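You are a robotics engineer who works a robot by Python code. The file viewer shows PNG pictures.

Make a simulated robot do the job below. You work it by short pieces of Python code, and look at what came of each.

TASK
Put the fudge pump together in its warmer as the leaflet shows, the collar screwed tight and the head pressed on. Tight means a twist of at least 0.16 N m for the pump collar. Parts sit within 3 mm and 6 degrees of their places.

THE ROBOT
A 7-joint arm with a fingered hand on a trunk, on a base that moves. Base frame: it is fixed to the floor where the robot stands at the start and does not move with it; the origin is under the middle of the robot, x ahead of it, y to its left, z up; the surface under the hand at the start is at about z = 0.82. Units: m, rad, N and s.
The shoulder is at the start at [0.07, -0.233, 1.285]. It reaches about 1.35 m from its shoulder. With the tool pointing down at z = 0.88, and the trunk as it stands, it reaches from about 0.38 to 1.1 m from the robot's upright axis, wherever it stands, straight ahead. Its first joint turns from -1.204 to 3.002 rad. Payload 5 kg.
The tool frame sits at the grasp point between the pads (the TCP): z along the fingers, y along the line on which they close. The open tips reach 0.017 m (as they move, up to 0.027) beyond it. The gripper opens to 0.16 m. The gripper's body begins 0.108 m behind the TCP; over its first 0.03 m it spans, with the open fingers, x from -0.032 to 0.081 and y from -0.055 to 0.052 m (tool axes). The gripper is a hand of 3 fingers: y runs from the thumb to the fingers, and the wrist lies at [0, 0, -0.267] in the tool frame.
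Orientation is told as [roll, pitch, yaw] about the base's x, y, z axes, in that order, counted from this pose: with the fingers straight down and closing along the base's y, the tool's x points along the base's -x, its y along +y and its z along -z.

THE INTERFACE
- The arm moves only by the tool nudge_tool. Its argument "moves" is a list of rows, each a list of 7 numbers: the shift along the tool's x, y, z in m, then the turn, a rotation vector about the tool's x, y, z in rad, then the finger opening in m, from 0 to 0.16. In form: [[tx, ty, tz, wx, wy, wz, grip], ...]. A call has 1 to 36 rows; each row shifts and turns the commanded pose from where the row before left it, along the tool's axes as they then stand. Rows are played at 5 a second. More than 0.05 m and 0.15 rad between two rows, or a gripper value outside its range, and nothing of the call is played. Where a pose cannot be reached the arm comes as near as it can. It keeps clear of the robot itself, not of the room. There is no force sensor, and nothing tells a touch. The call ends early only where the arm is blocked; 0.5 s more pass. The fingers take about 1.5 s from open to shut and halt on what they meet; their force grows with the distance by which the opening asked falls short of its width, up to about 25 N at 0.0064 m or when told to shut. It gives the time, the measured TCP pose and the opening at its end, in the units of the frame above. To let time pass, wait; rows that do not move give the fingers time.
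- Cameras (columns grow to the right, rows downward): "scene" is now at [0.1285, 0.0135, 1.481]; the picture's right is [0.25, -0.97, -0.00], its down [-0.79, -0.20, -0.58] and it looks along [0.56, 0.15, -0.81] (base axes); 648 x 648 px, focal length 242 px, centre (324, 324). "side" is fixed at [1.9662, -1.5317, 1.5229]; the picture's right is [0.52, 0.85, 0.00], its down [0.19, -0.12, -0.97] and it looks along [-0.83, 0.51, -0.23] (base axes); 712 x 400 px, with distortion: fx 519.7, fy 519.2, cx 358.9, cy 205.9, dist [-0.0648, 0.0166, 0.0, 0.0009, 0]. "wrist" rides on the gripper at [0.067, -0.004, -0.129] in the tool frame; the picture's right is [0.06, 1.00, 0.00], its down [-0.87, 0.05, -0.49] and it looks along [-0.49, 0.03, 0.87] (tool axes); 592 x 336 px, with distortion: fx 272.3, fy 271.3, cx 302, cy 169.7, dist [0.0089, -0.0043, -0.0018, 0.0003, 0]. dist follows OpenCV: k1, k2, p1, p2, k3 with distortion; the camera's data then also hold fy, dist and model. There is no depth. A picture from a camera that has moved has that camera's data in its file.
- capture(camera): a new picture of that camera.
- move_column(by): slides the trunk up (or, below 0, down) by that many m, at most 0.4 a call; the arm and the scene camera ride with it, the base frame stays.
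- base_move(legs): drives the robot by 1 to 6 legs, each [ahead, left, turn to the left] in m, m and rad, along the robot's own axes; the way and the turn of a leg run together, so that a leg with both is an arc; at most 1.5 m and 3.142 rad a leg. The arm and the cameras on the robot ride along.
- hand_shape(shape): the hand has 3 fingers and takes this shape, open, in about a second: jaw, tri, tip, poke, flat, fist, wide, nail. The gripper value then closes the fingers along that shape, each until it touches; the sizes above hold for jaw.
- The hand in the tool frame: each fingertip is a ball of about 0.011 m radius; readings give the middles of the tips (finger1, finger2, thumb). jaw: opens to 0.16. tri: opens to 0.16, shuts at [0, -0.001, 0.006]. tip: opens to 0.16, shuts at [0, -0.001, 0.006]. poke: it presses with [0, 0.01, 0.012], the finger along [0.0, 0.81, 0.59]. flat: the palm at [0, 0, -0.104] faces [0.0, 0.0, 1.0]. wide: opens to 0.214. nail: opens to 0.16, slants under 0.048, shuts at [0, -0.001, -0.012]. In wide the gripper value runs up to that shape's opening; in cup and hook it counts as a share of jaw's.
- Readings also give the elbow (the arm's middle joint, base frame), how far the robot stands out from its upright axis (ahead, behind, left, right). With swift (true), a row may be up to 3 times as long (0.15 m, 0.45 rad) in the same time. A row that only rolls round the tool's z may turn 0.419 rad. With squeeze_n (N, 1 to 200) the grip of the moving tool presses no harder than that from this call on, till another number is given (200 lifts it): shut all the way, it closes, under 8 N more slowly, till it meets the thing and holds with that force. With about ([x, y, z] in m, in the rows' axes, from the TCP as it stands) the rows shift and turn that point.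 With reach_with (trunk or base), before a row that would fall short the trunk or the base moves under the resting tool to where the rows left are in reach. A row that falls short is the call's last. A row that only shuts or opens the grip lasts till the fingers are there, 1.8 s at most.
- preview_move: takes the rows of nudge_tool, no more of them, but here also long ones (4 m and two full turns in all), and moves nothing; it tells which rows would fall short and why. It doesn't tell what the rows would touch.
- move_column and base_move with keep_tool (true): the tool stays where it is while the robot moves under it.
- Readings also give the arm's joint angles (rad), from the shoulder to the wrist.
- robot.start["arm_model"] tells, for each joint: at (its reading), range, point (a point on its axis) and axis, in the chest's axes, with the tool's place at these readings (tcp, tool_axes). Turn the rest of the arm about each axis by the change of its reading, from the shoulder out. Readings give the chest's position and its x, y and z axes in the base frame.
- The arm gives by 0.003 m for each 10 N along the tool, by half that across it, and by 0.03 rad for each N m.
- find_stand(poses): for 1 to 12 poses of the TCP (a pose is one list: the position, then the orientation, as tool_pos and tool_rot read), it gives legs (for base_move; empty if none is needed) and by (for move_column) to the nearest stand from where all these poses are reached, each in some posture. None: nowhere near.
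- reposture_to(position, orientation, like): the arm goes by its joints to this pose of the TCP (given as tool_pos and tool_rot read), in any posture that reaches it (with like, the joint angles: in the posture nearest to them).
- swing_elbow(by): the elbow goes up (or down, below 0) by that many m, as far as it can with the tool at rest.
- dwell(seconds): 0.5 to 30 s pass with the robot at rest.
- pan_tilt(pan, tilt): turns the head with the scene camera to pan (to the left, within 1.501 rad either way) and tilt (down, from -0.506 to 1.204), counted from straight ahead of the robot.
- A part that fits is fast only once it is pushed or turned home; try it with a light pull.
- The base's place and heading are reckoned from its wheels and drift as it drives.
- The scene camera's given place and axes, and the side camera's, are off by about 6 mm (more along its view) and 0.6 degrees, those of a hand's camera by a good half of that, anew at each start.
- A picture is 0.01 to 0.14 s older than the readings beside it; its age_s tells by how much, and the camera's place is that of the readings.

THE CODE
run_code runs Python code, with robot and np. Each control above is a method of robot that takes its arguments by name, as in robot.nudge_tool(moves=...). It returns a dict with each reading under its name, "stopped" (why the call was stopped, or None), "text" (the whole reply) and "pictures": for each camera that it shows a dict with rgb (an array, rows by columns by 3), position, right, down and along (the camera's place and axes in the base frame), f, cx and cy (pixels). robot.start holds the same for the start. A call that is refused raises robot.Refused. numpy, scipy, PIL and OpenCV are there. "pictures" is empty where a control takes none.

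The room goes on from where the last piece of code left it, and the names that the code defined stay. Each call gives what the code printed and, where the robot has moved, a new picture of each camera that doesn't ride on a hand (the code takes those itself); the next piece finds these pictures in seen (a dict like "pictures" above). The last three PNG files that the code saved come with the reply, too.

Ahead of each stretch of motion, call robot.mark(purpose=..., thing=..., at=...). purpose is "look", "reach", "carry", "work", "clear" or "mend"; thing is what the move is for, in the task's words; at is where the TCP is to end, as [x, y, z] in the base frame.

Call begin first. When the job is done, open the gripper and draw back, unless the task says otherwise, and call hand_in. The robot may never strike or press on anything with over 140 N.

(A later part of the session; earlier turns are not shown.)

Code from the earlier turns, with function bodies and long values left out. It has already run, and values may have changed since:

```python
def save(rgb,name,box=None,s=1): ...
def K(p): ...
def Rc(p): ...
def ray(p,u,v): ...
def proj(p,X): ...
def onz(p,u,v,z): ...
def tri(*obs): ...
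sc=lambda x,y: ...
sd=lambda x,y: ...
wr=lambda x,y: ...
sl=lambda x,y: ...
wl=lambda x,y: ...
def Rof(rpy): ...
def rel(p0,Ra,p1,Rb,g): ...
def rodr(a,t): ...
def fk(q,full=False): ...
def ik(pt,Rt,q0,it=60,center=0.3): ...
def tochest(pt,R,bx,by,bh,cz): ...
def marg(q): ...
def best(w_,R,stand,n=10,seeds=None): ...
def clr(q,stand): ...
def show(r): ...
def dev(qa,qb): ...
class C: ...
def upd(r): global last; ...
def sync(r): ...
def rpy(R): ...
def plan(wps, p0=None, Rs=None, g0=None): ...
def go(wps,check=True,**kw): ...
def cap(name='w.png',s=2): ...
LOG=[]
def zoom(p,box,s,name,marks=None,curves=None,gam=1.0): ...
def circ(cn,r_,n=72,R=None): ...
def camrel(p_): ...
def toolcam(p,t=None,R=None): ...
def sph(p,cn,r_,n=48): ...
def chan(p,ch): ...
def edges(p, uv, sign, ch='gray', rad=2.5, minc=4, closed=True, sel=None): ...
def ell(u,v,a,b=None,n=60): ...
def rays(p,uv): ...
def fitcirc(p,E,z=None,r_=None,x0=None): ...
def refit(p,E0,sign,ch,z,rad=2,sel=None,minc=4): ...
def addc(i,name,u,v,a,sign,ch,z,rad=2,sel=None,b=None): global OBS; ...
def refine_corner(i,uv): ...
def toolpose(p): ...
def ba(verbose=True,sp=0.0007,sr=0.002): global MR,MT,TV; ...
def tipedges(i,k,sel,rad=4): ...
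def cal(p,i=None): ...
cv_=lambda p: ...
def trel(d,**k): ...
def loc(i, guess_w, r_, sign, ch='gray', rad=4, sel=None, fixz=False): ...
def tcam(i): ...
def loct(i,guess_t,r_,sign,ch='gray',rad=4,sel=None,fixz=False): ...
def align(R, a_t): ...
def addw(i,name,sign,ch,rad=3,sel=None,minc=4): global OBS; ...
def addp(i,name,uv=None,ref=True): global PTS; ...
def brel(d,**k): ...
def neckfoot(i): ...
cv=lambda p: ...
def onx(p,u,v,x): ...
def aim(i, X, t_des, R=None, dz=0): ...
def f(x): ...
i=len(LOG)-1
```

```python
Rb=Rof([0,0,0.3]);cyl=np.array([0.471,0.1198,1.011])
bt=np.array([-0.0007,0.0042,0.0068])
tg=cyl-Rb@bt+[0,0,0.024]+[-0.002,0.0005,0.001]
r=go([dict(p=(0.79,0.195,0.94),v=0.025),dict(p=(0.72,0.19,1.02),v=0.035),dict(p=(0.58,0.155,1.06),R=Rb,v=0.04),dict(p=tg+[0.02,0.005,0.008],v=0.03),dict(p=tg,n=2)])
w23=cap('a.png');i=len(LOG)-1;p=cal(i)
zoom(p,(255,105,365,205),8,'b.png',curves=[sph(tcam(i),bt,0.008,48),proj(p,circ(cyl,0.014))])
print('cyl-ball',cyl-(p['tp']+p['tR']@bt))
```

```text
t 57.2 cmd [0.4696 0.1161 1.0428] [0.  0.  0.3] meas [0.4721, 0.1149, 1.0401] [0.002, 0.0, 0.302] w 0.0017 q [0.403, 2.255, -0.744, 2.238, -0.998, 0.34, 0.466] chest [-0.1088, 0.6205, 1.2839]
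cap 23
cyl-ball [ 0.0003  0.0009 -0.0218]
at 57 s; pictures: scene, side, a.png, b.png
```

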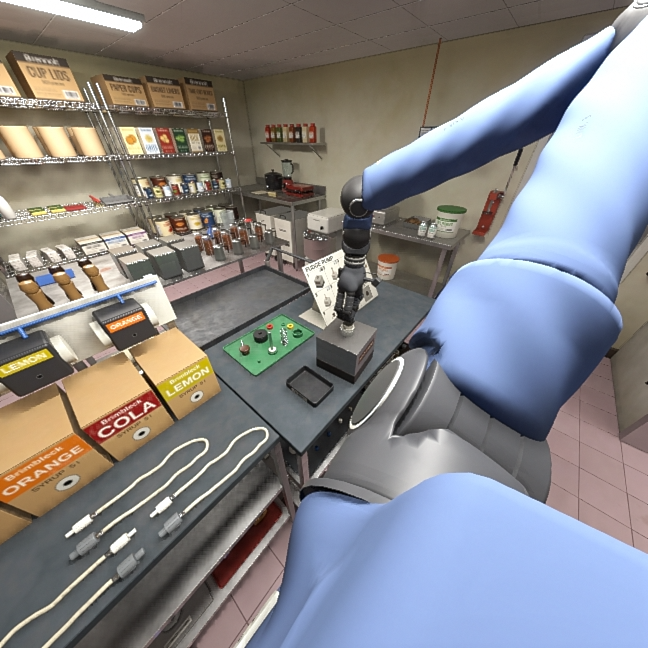

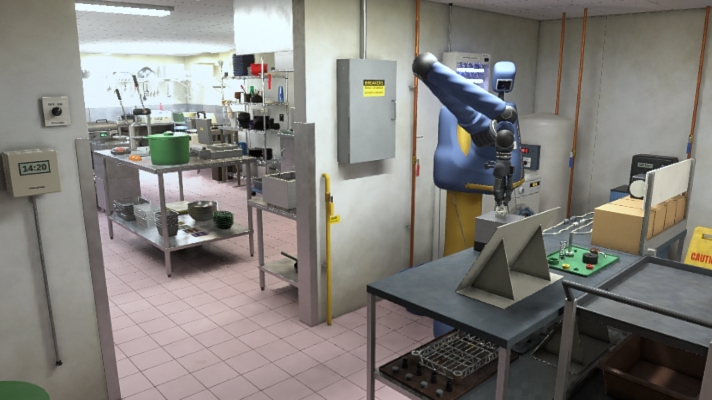

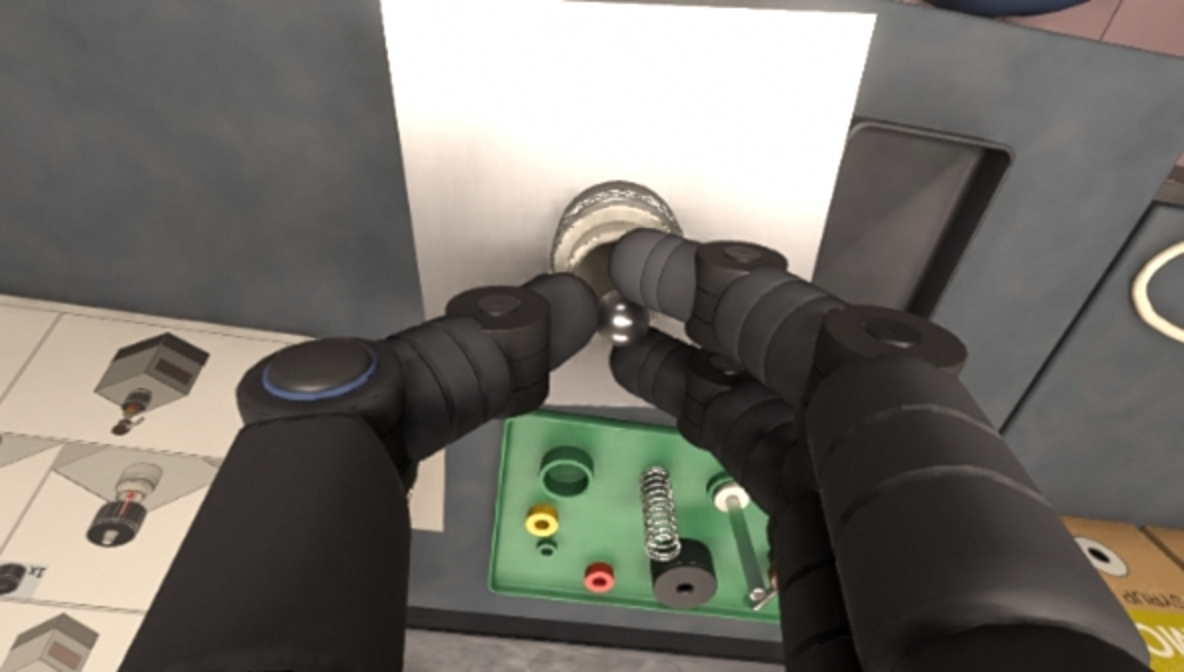

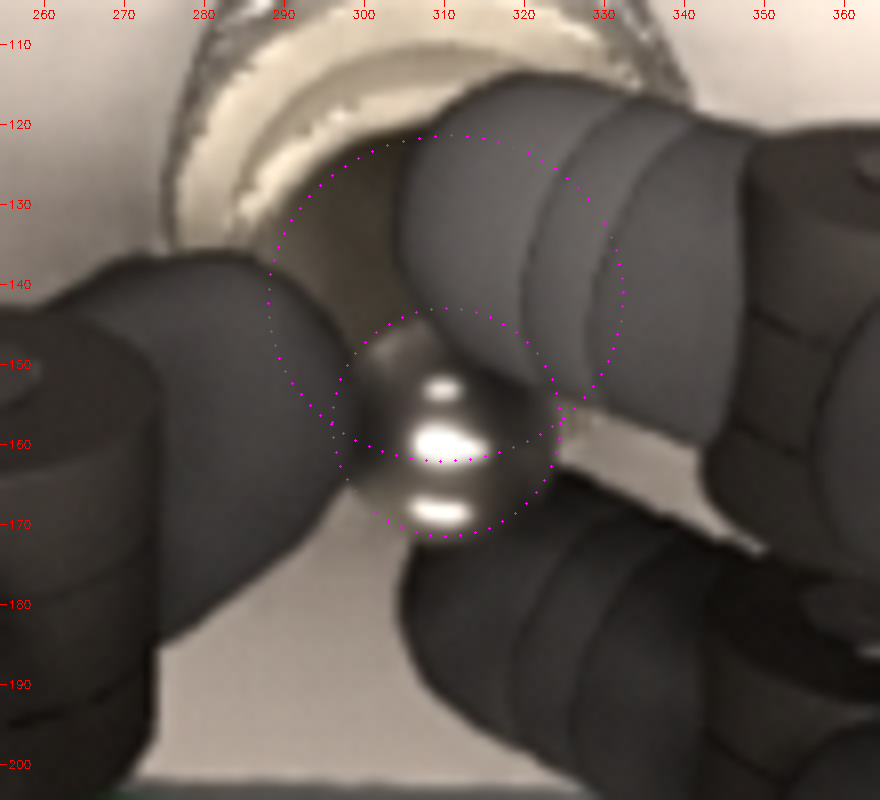

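```python
r=go([brel((0.0,0.0,-0.008),n=2),dict(n=1),dict(g=0.025,n=1)])
w24=cap('b.png')
robot.mark(purpose='reach',thing='spring',at=[0.695,0.245,0.89])
Rb=Rof([0,0,0.5])
tg=cyl+[0,0,0.045]-Rb@np.array([0.062,-0.005,0])+[-0.002,0.001,0.002]
r=go([brel((0.01,0.005,0.016),n=1),dict(p=tg,R=Rb,g=0.05,n=3)])
w25=cap('a.png');i=len(LOG)-1;p=cal(i)
zoom(p,(255,0,345,70),12,'c.png',gam=0.6)
```

```text
t 58.7 cmd [0.4696 0.1161 1.0348] [0.  0.  0.3] meas [0.4719, 0.1148, 1.033] [0.002, 0.002, 0.302] w 0.0264 q [0.4, 2.246, -0.747, 2.238, -0.995, 0.33, 0.468] chest [-0.1085, 0.6206, 1.2839]
cap 24
t 60.1 cmd [0.521  0.1549 1.058 ] [0.  0.  0.5] meas [0.5239, 0.1536, 1.0567] [0.003, 0.009, 0.499] w 0.0497 q [0.264, 2.208, -0.534, 2.178, -1.051, 0.384, 0.337] chest [-0.1087, 0.6208, 1.2844]
cap 25
at 60 s; pictures: scene, side, b.png, a.png, c.png
```

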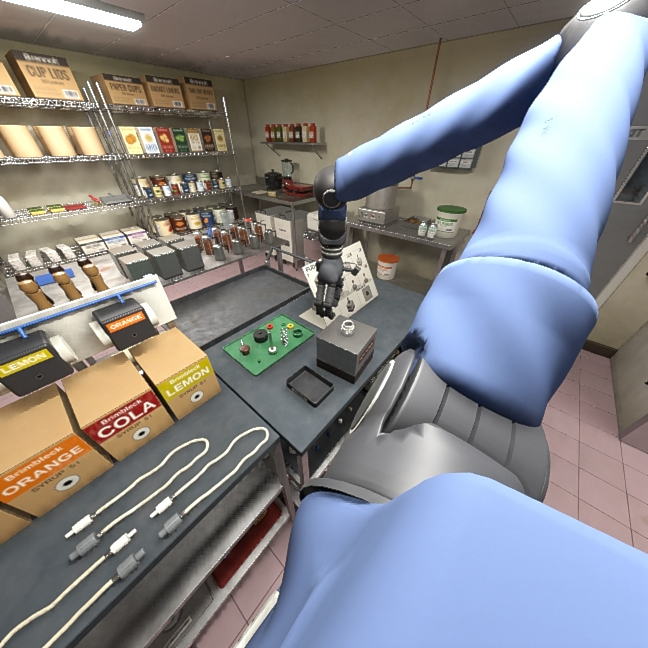

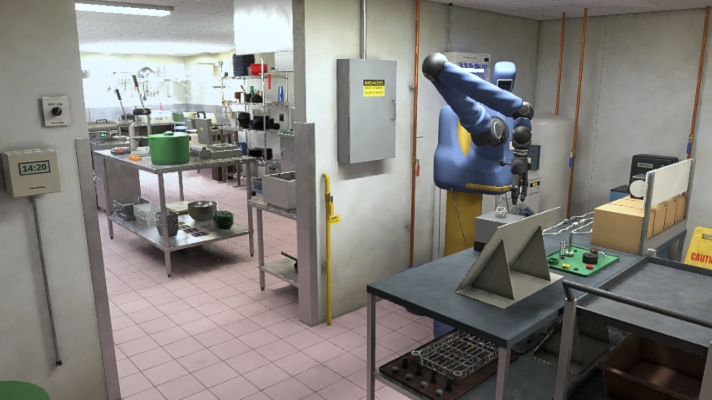

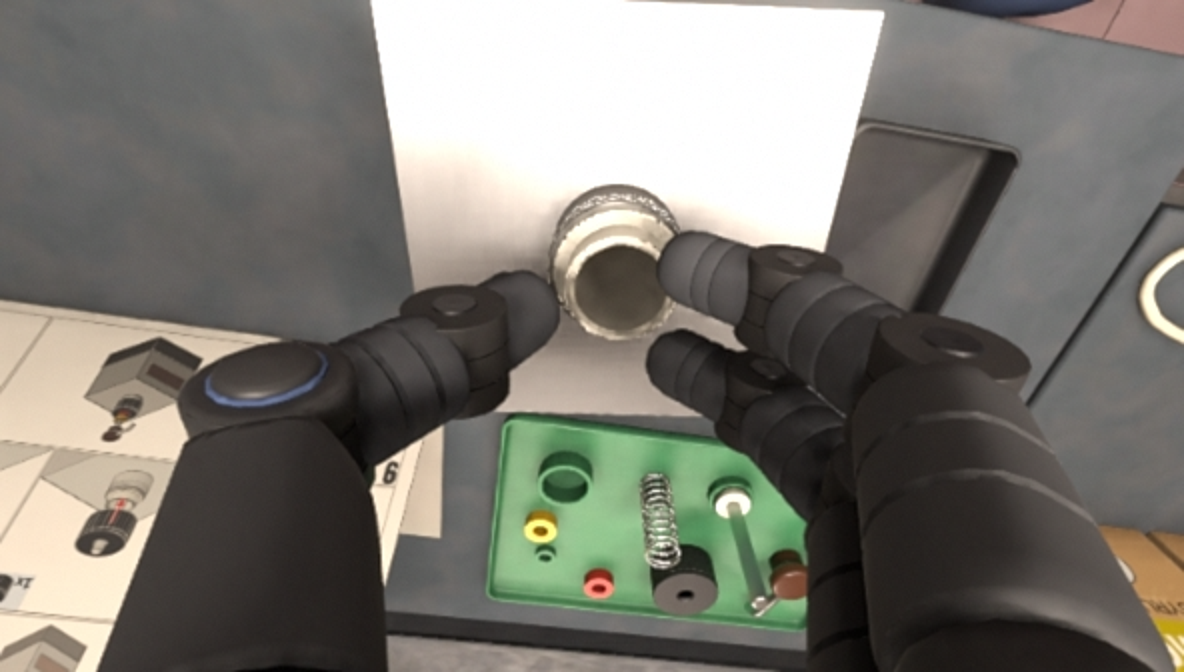

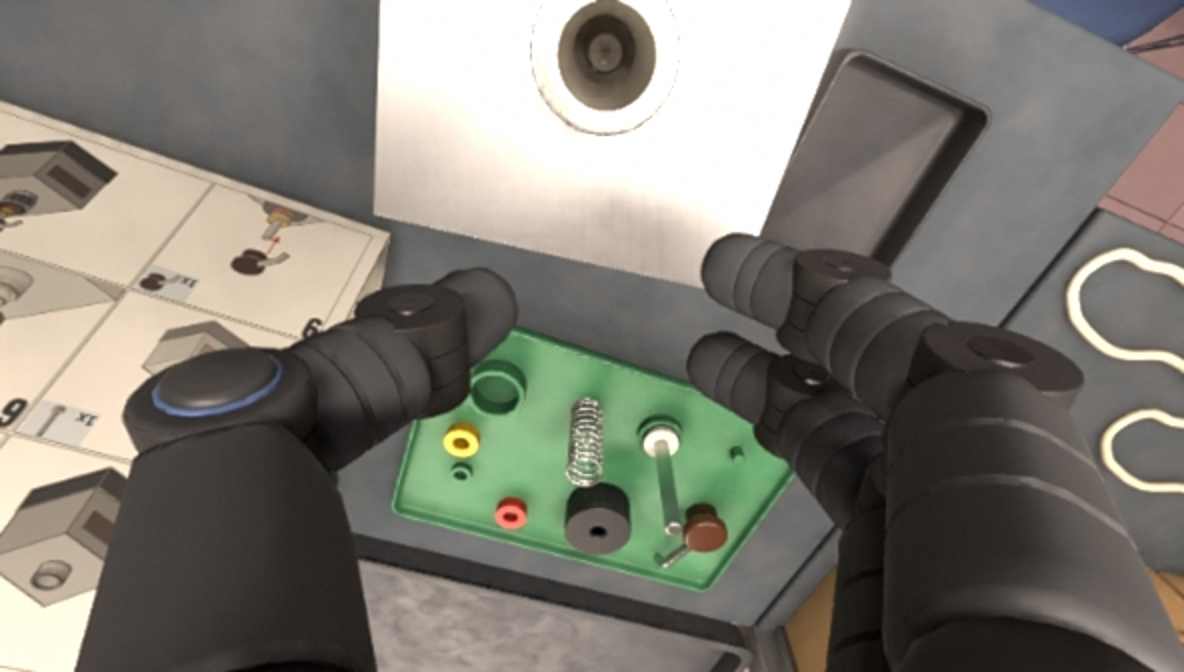

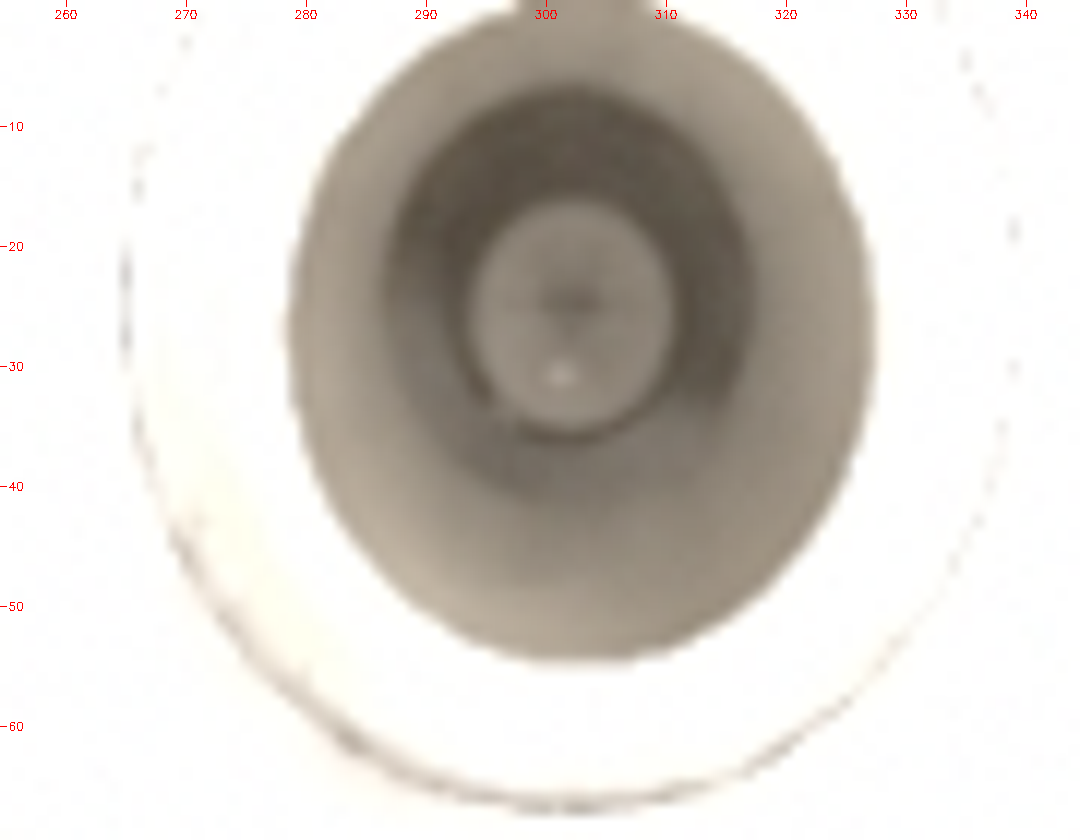

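```python
RP={'cyl2':0.014}
addw(24,'cyl2',1,'gray',sel=lambda q:q[0]<324 or q[1]>152);addw(25,'cyl2',1,'gray');addw(25,'yel',-1,'r');addw(25,'red',-1,'r');addw(24,'yel',-1,'r');addw(24,'red',-1,'r');addp(25,'c3')
addw(25,'collar',0,'gray');
ba()
zoom(cal(13),(430,10,592,130),8,'a.png')
zoom(cal(25),(270,185,385,300),9,'b.png')
zoom(cal(9),(440,5,592,130),8,'c.png')
```

```text
24 cyl2 [0.4699 0.1194 1.011  0.014 ] 0.14 54
25 cyl2 [0.4697 0.1207 1.011  0.014 ] 0.05 62
25 yel [0.7748 0.1732 0.8355 0.0142] 0.22 72
25 red [0.8291 0.2469 0.8355 0.0143] 0.45 72
24 yel [0.7765 0.1727 0.8355 0.0142] 0.38 72
24 red [0.831  0.2465 0.8355 0.0143] 0.6 72
25 collar [0.7848 0.3115 0.8559 0.0288] 0.91 65
cost 69.57196592563427 mount [ 0.0005 -0.0003 -0.0001 -0.0038  0.0014 -0.0012] sd [0.0004 0.0005 0.0009 0.0018 0.0017 0.0018] tips [0.011  0.0115]
 view 1 [ 0.0008 -0.0003  0.     -0.0016 -0.0004 -0.0021]
 view 2 [-0.0009  0.0003  0.0004  0.0009  0.0006  0.0011]
 view 3 [ 0.0001 -0.     -0.0002 -0.0006 -0.0005 -0.    ]
 view 4 [ 0.0006 -0.     -0.0007  0.0024 -0.0003  0.0006]
 view 8 [-0.0001  0.0002 -0.      0.0001 -0.0001 -0.0002]
 view 9 [-0.0001  0.0001 -0.0003 -0.0003  0.0012 -0.0004]
 view 12 [-0.0006 -0.0001  0.     -0.0005  0.0002  0.0002]
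 view 13 [ 0.0002 -0.0003 -0.     -0.0002 -0.0001  0.0001]
 view 14 [-0.0002 -0.001   0.0004 -0.      0.0001  0.0002]
 view 15 [ 0.0001 -0.0003  0.0003  0.      0.0001  0.0001]
 view 18 [-0.0005 -0.     -0.0003  0.      0.     -0.    ]
 view 19 [ 0.0001  0.0017  0.0003  0.0001  0.0001 -0.0002]
 view 24 [ 0.0005  0.001  -0.0004  0.0001  0.0012 -0.0002]
 view 25 [-0.     -0.0002  0.0004  0.0011 -0.0018  0.0009]
  neck [0.4704 0.1187 0.9934 0.0183]
  cyl [0.7145 0.1746 0.9568 0.0141]
  yel [0.7784 0.1743 0.8327 0.0143]
  red [0.8324 0.2481 0.8333 0.0144]
  collar [0.7871 0.3133 0.8544 0.029 ]
  cyl2 [0.4697 0.12   1.0122 0.014 ]
  c1 [0.4219 0.0202 0.9675]
  c2 [0.3717 0.1691 0.9678]
  c3 [0.5701 0.0704 0.969 ]
  c4 [0.5194 0.2171 0.9699]
at 60 s; pictures: a.png, b.png, c.png
```

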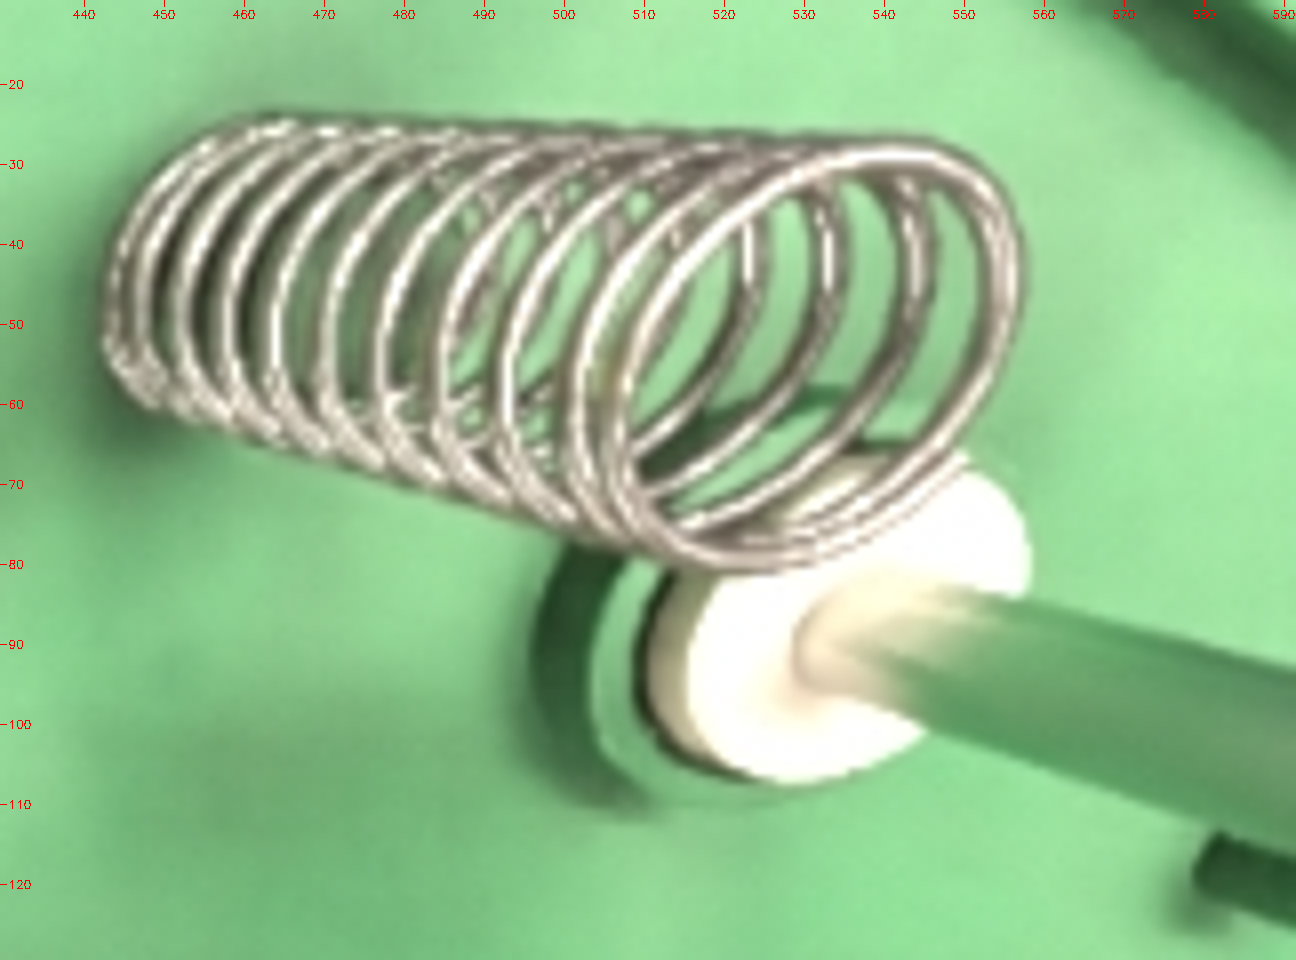

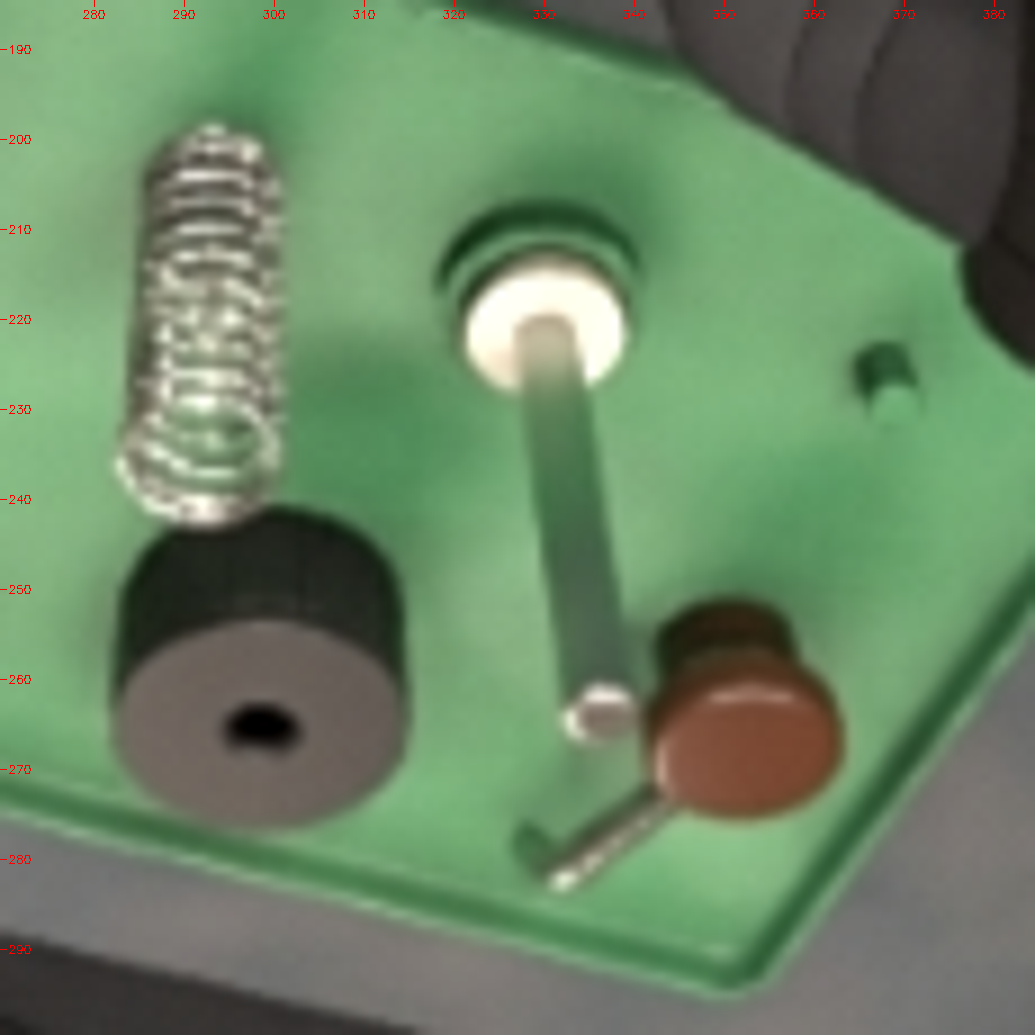

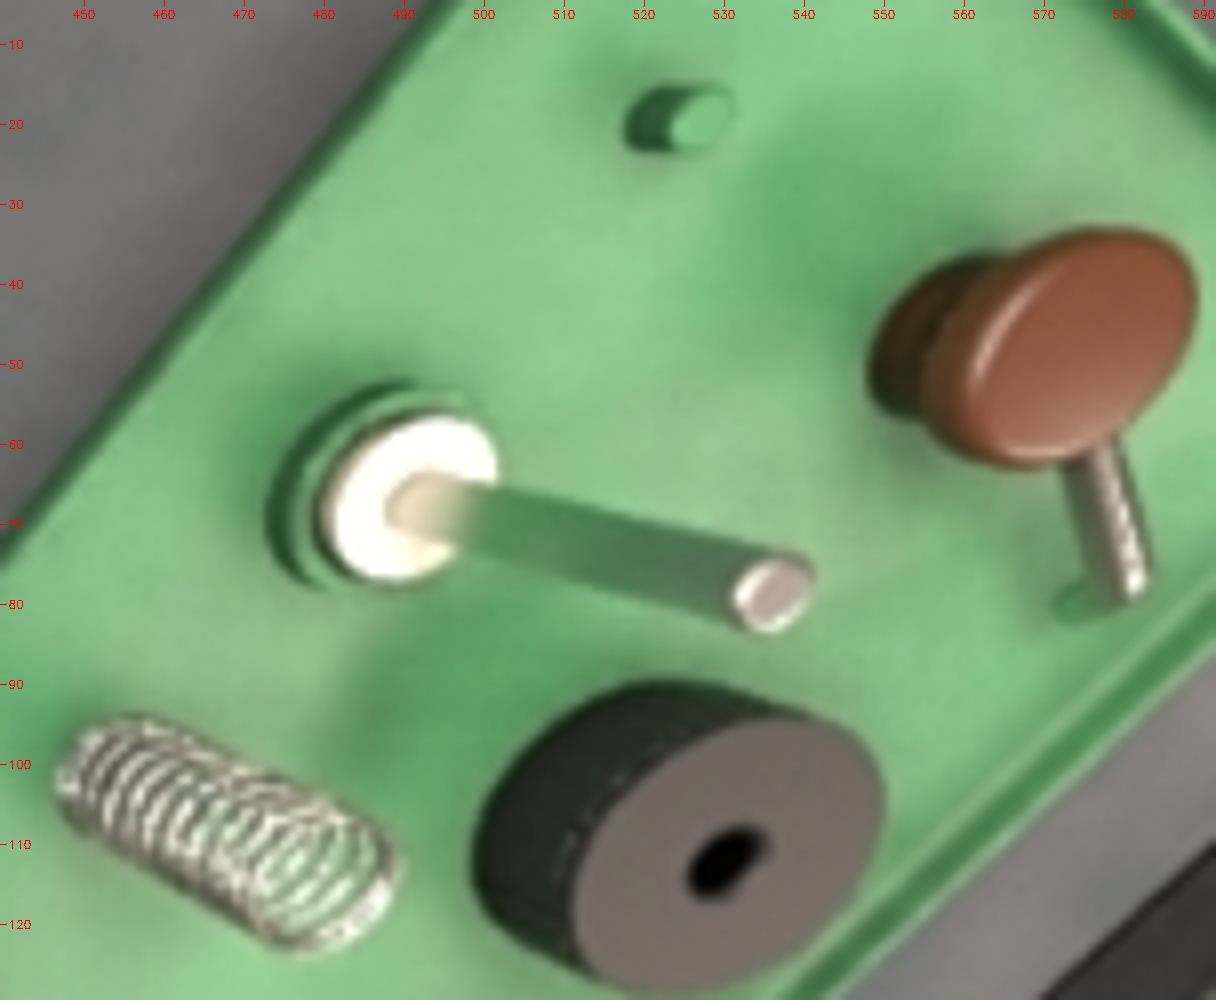

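```python
spr,e=tri((cal(13),531,53.5),(cal(25),291.7,235.8),(cal(9),479,115),(cal(3),352.3,15.5),(cal(8),347,35));print('spring',spr,e)
rod,e=tri((cal(25),336.5,263.9),(cal(9),536.2,78.6),(cal(2),379.5,283.5));print('rod',rod,e)
pis,e=tri((cal(25),330.2,221.5),(cal(9),492,66.8),(cal(13),536.8,87),(cal(2),367.8,241.5));print('piston',pis,e)
hd,e=tri((cal(25),353,268),(cal(9),574.8,47.3),(cal(2),395.8,279.3));print('head',hd,e)
sp,e=tri((cal(25),332,282),(cal(9),581,77.5),(cal(2),379,292.3));print('spout',sp,e)
zf=0.824
def cyls(p): return [proj(p,circ(spr,0.0125,30)),proj(p,circ((spr[0],spr[1],zf),0.0125,30)),proj(p,circ(rod,0.0053,20)),proj(p,circ(pis,0.0135,30)),proj(p,circ(hd,0.018,30))]
zoom(cal(13),(430,10,592,130),8,'a.png',curves=cyls(cal(13)))
zoom(cal(9),(440,5,592,130),8,'c.png',curves=cyls(cal(9)))
zoom(cal(4),(330,0,410,55),12,'b.png',curves=cyls(cal(4)))
```

```text
spring [0.7003 0.2487 0.8952] [0.0009, 0.0007, 0.0008, 0.0008, 0.0015]
rod [0.6876 0.3122 0.9269] [0.0006, 0.0003, 0.0004]
piston [0.6872 0.3126 0.8379] [0.0001, 0.001, 0.0006, 0.0004]
head [0.7461 0.4019 0.8495] [0.0006, 0.0003, 0.0008]
spout [0.7982 0.3934 0.8463] [0.0005, 0.0009, 0.001]
at 60 s; pictures: a.png, c.png, b.png
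```

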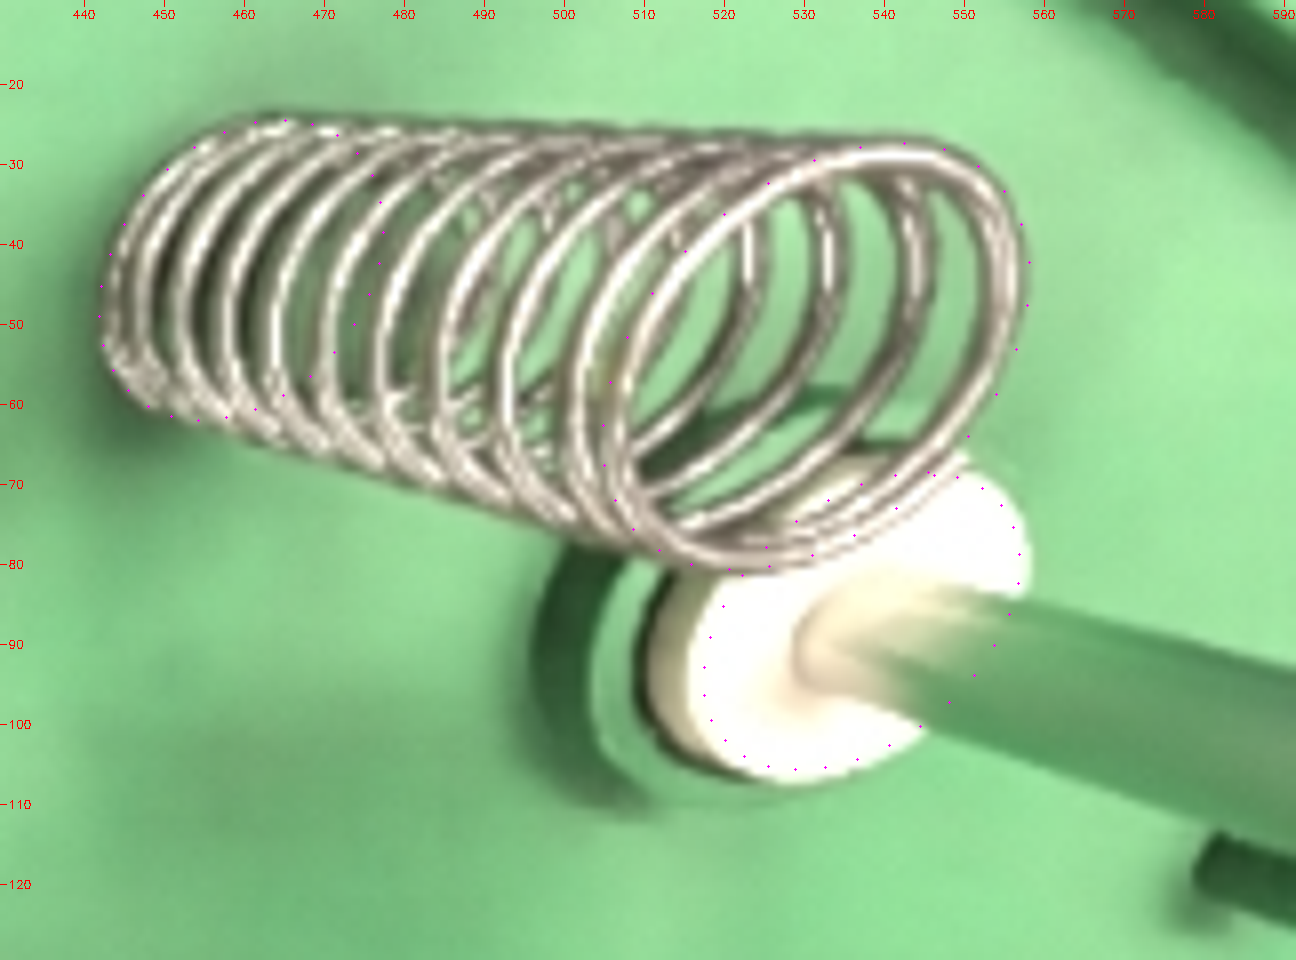

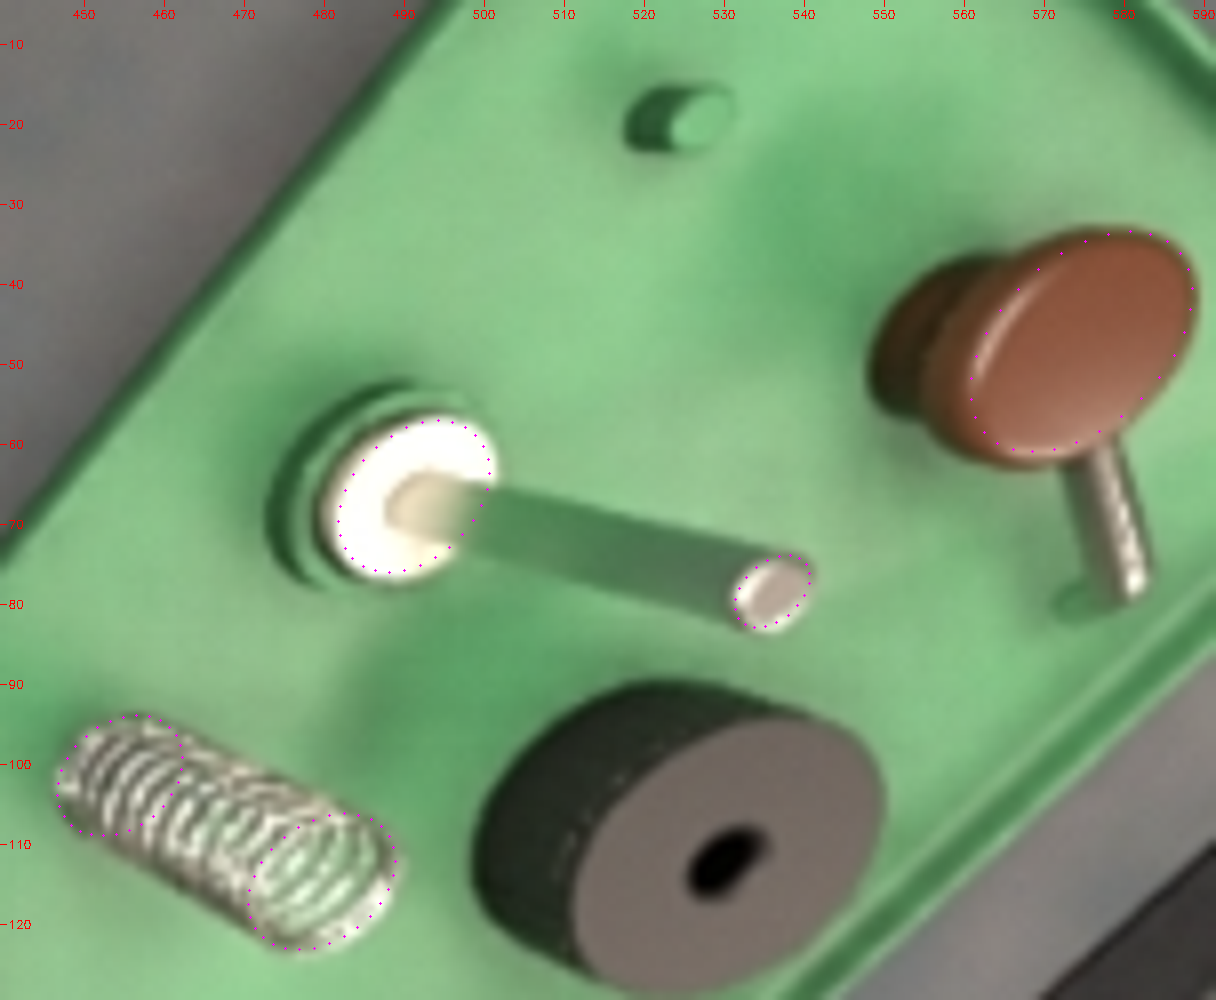

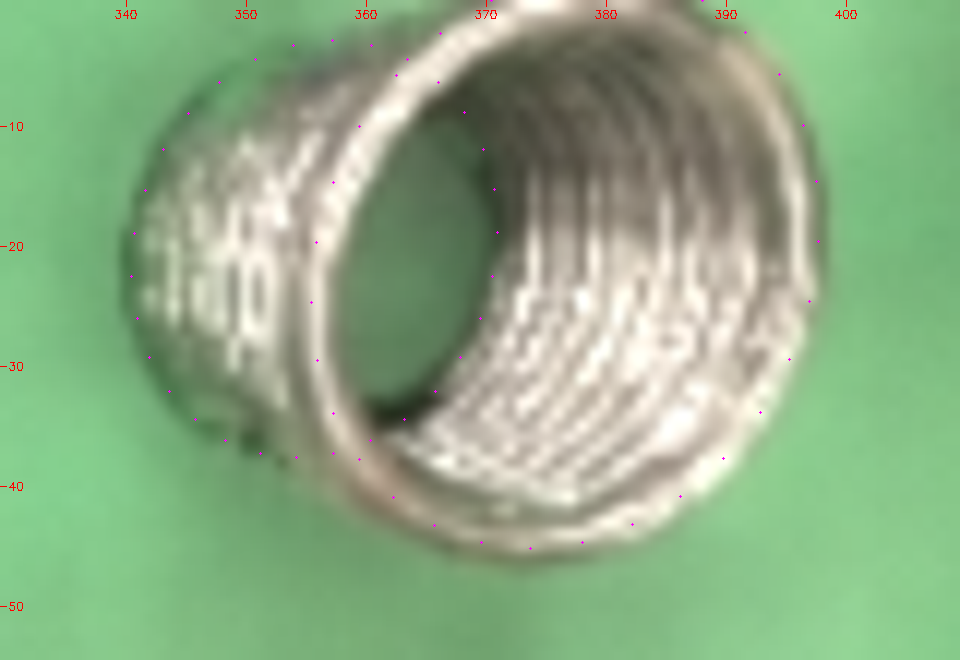

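```python
Rb=Rof([0,0,1.5])
robot.mark(purpose='reach',thing='spring',at=[0.703,0.249,0.889])
st_=np.array([0,0.003,-0.006])
tg=spr-Rb@st_+[-0.002,0.0015,0.002]
r=go([dict(p=tg+[-0.035,-0.02,0.11],R=Rof([0,0,1.35]),g=0.045),dict(p=tg+[0,0,0.07],R=Rb,n=2),dict(p=tg+[0,0,0.035],n=2)])
w26=cap('a.png');i=len(LOG)-1;p=cal(i)
zoom(p,(255,85,365,185),8,'b.png',curves=cyls(p)[:2])
print(p['tR'].T@(spr-p['tp']),last['fingertips'])
```

```text
t 62.8 cmd [0.7013 0.25   0.9262] [0.  0.  1.5] meas [0.7014, 0.2495, 0.9243] [0.001, 0.002, 1.501] w 0.0441 q [-0.52, 2.178, -0.017, 1.878, -0.836, 0.316, -0.524] chest [-0.1079, 0.62, 1.2853]
cap 26
[ 0.0009 -0.0003  0.0289] [[0.0146, 0.0336, 0.0059], [-0.0144, 0.033, 0.006], [0.0, -0.0335, 0.0051]]
at 63 s; pictures: scene, side, a.png, b.png
```

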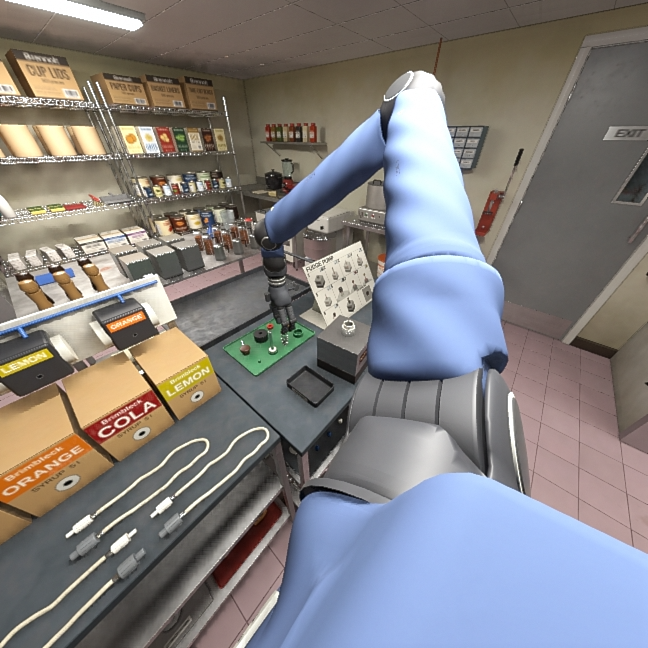

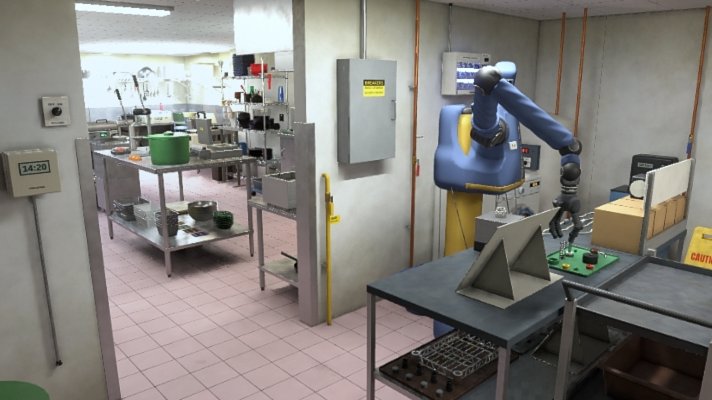

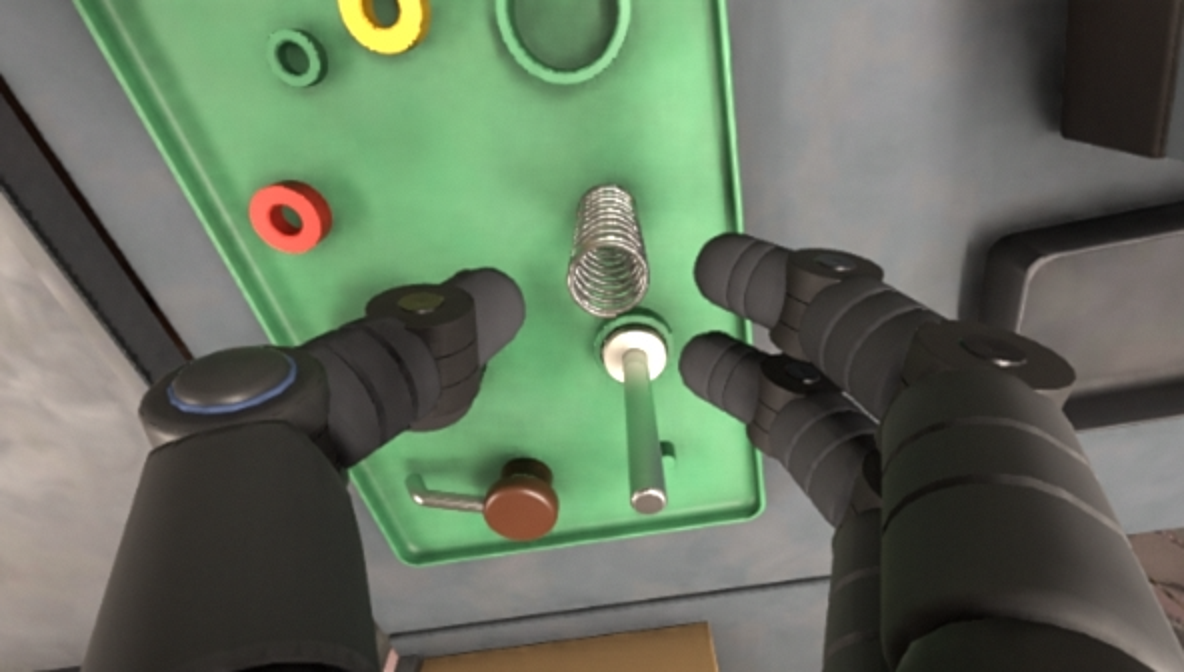

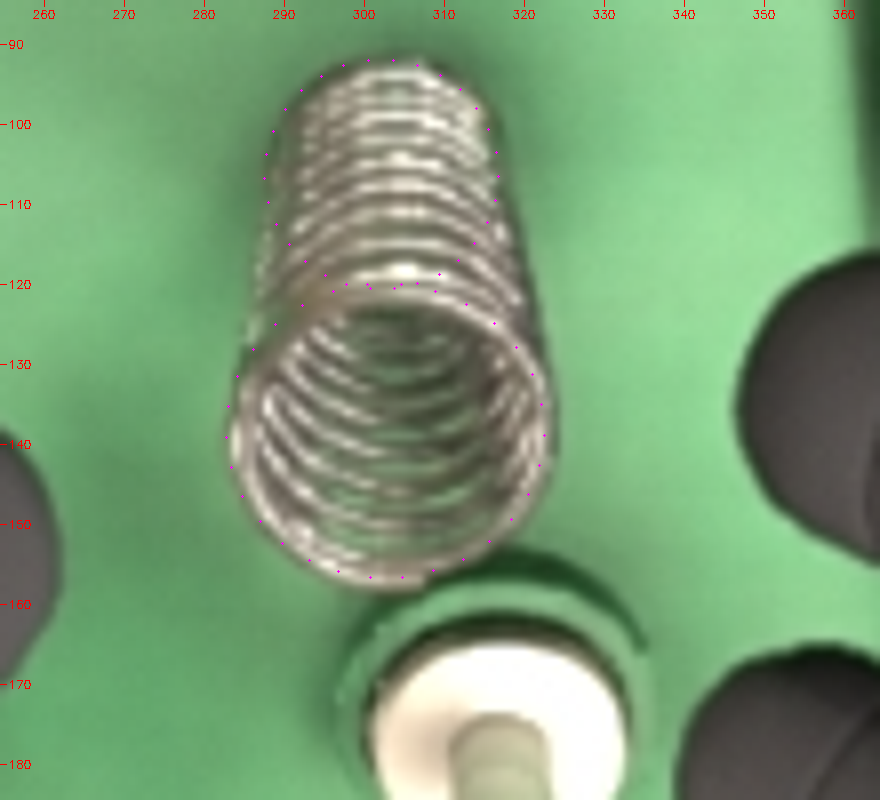

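```python
spr=onz(cal(26),303.6,139.3,0.8955);print(spr)
r=go([dict(p=aim(26,spr,st_,dz=0.018),n=2),dict(p=aim(26,spr,st_),n=3),dict(n=1)])
w27=cap(None);i=len(LOG)-1;p=cal(i)
zoom(p,(245,100,365,205),8,'b.png',curves=[proj(tcam(i),circ(st_,0.0128,40)),proj(tcam(i),circ(st_+[0,0,0.071],0.0128,40))])
print(p['tR'].T@(spr-p['tp']),last['fingertips'])
```

```text
[0.6998 0.2488 0.8955]
t 64.4 cmd [0.7039 0.249  0.8916] [0.  0.  1.5] meas [0.7066, 0.2464, 0.8917] [0.001, 0.0, 1.501] w 0.0441 q [-0.593, 2.168, 0.003, 1.854, -0.803, 0.29, -0.524] chest [-0.1078, 0.6198, 1.2853]
cap 27
[-0.0016  0.0062 -0.0042] [[0.0146, 0.0336, 0.0059], [-0.0144, 0.033, 0.006], [0.0, -0.0335, 0.0051]]
at 64 s; pictures: scene, side, b.png
```

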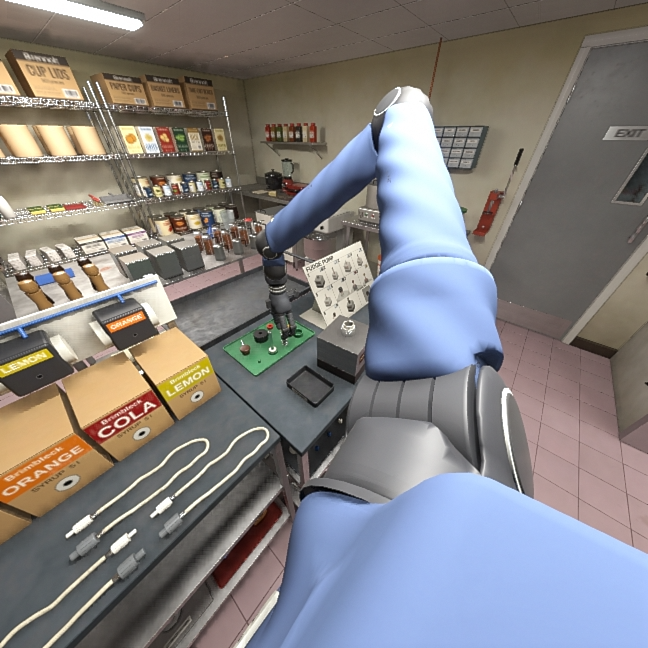

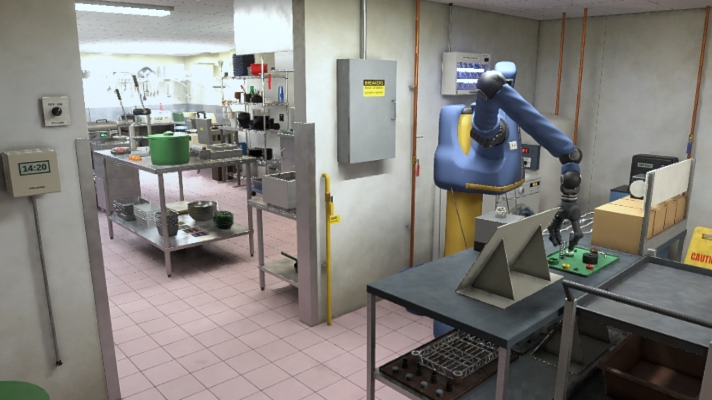

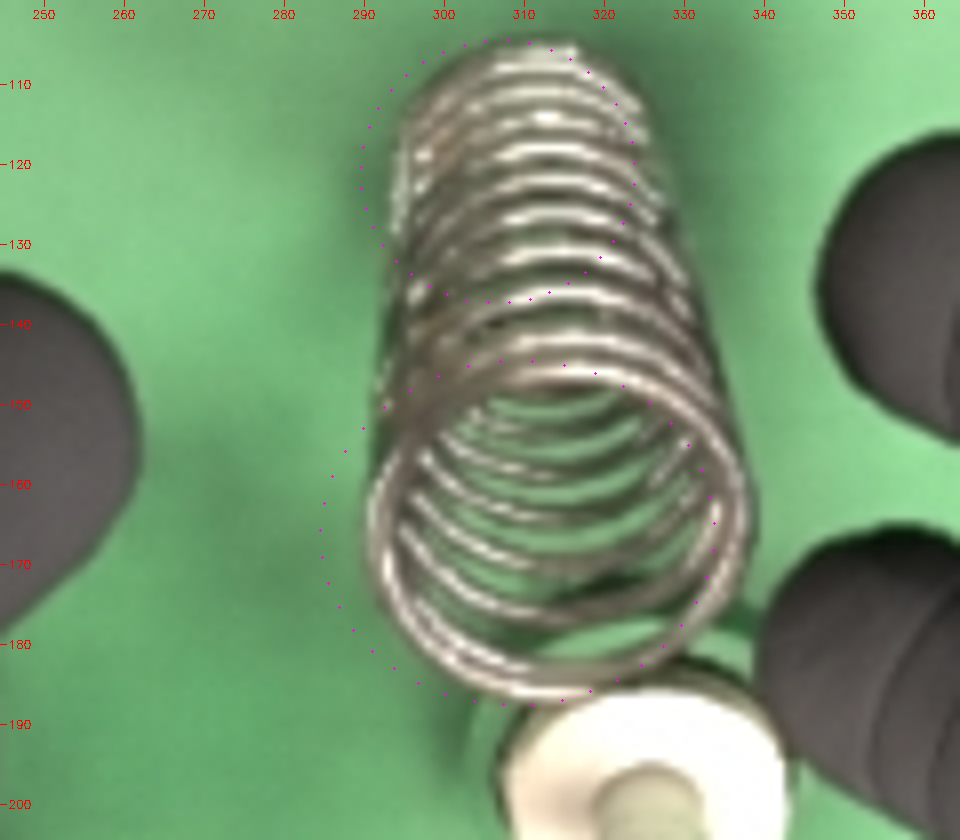

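```python
r=go([trel((-0.0003,0.0027,0.001),n=2),dict(n=1),dict(g=0.0,n=1)],squeeze_n=8)
w28=cap(None);i=len(LOG)-1;p=cal(i);print(last['fingertips'])
zoom(p,(245,100,365,205),8,'b.png',curves=[proj(tcam(i),circ(st_,0.0128,40)),proj(tcam(i),circ(st_+[0,0,0.071],0.0128,40))])
```

```text
t 66.9 cmd [0.7013 0.2494 0.8906] [0.  0.  1.5] meas [0.7053, 0.2493, 0.8893] [0.001, 0.0, 1.501] w 0.0164 q [-0.593, 2.166, 0.002, 1.859, -0.803, 0.284, -0.522] chest [-0.1077, 0.6198, 1.2853]
cap 28
[[0.0151, 0.0217, 0.005], [-0.0155, 0.0182, 0.0058], [-0.0004, -0.0176, 0.0038]]
at 67 s; pictures: scene, side, b.png
```

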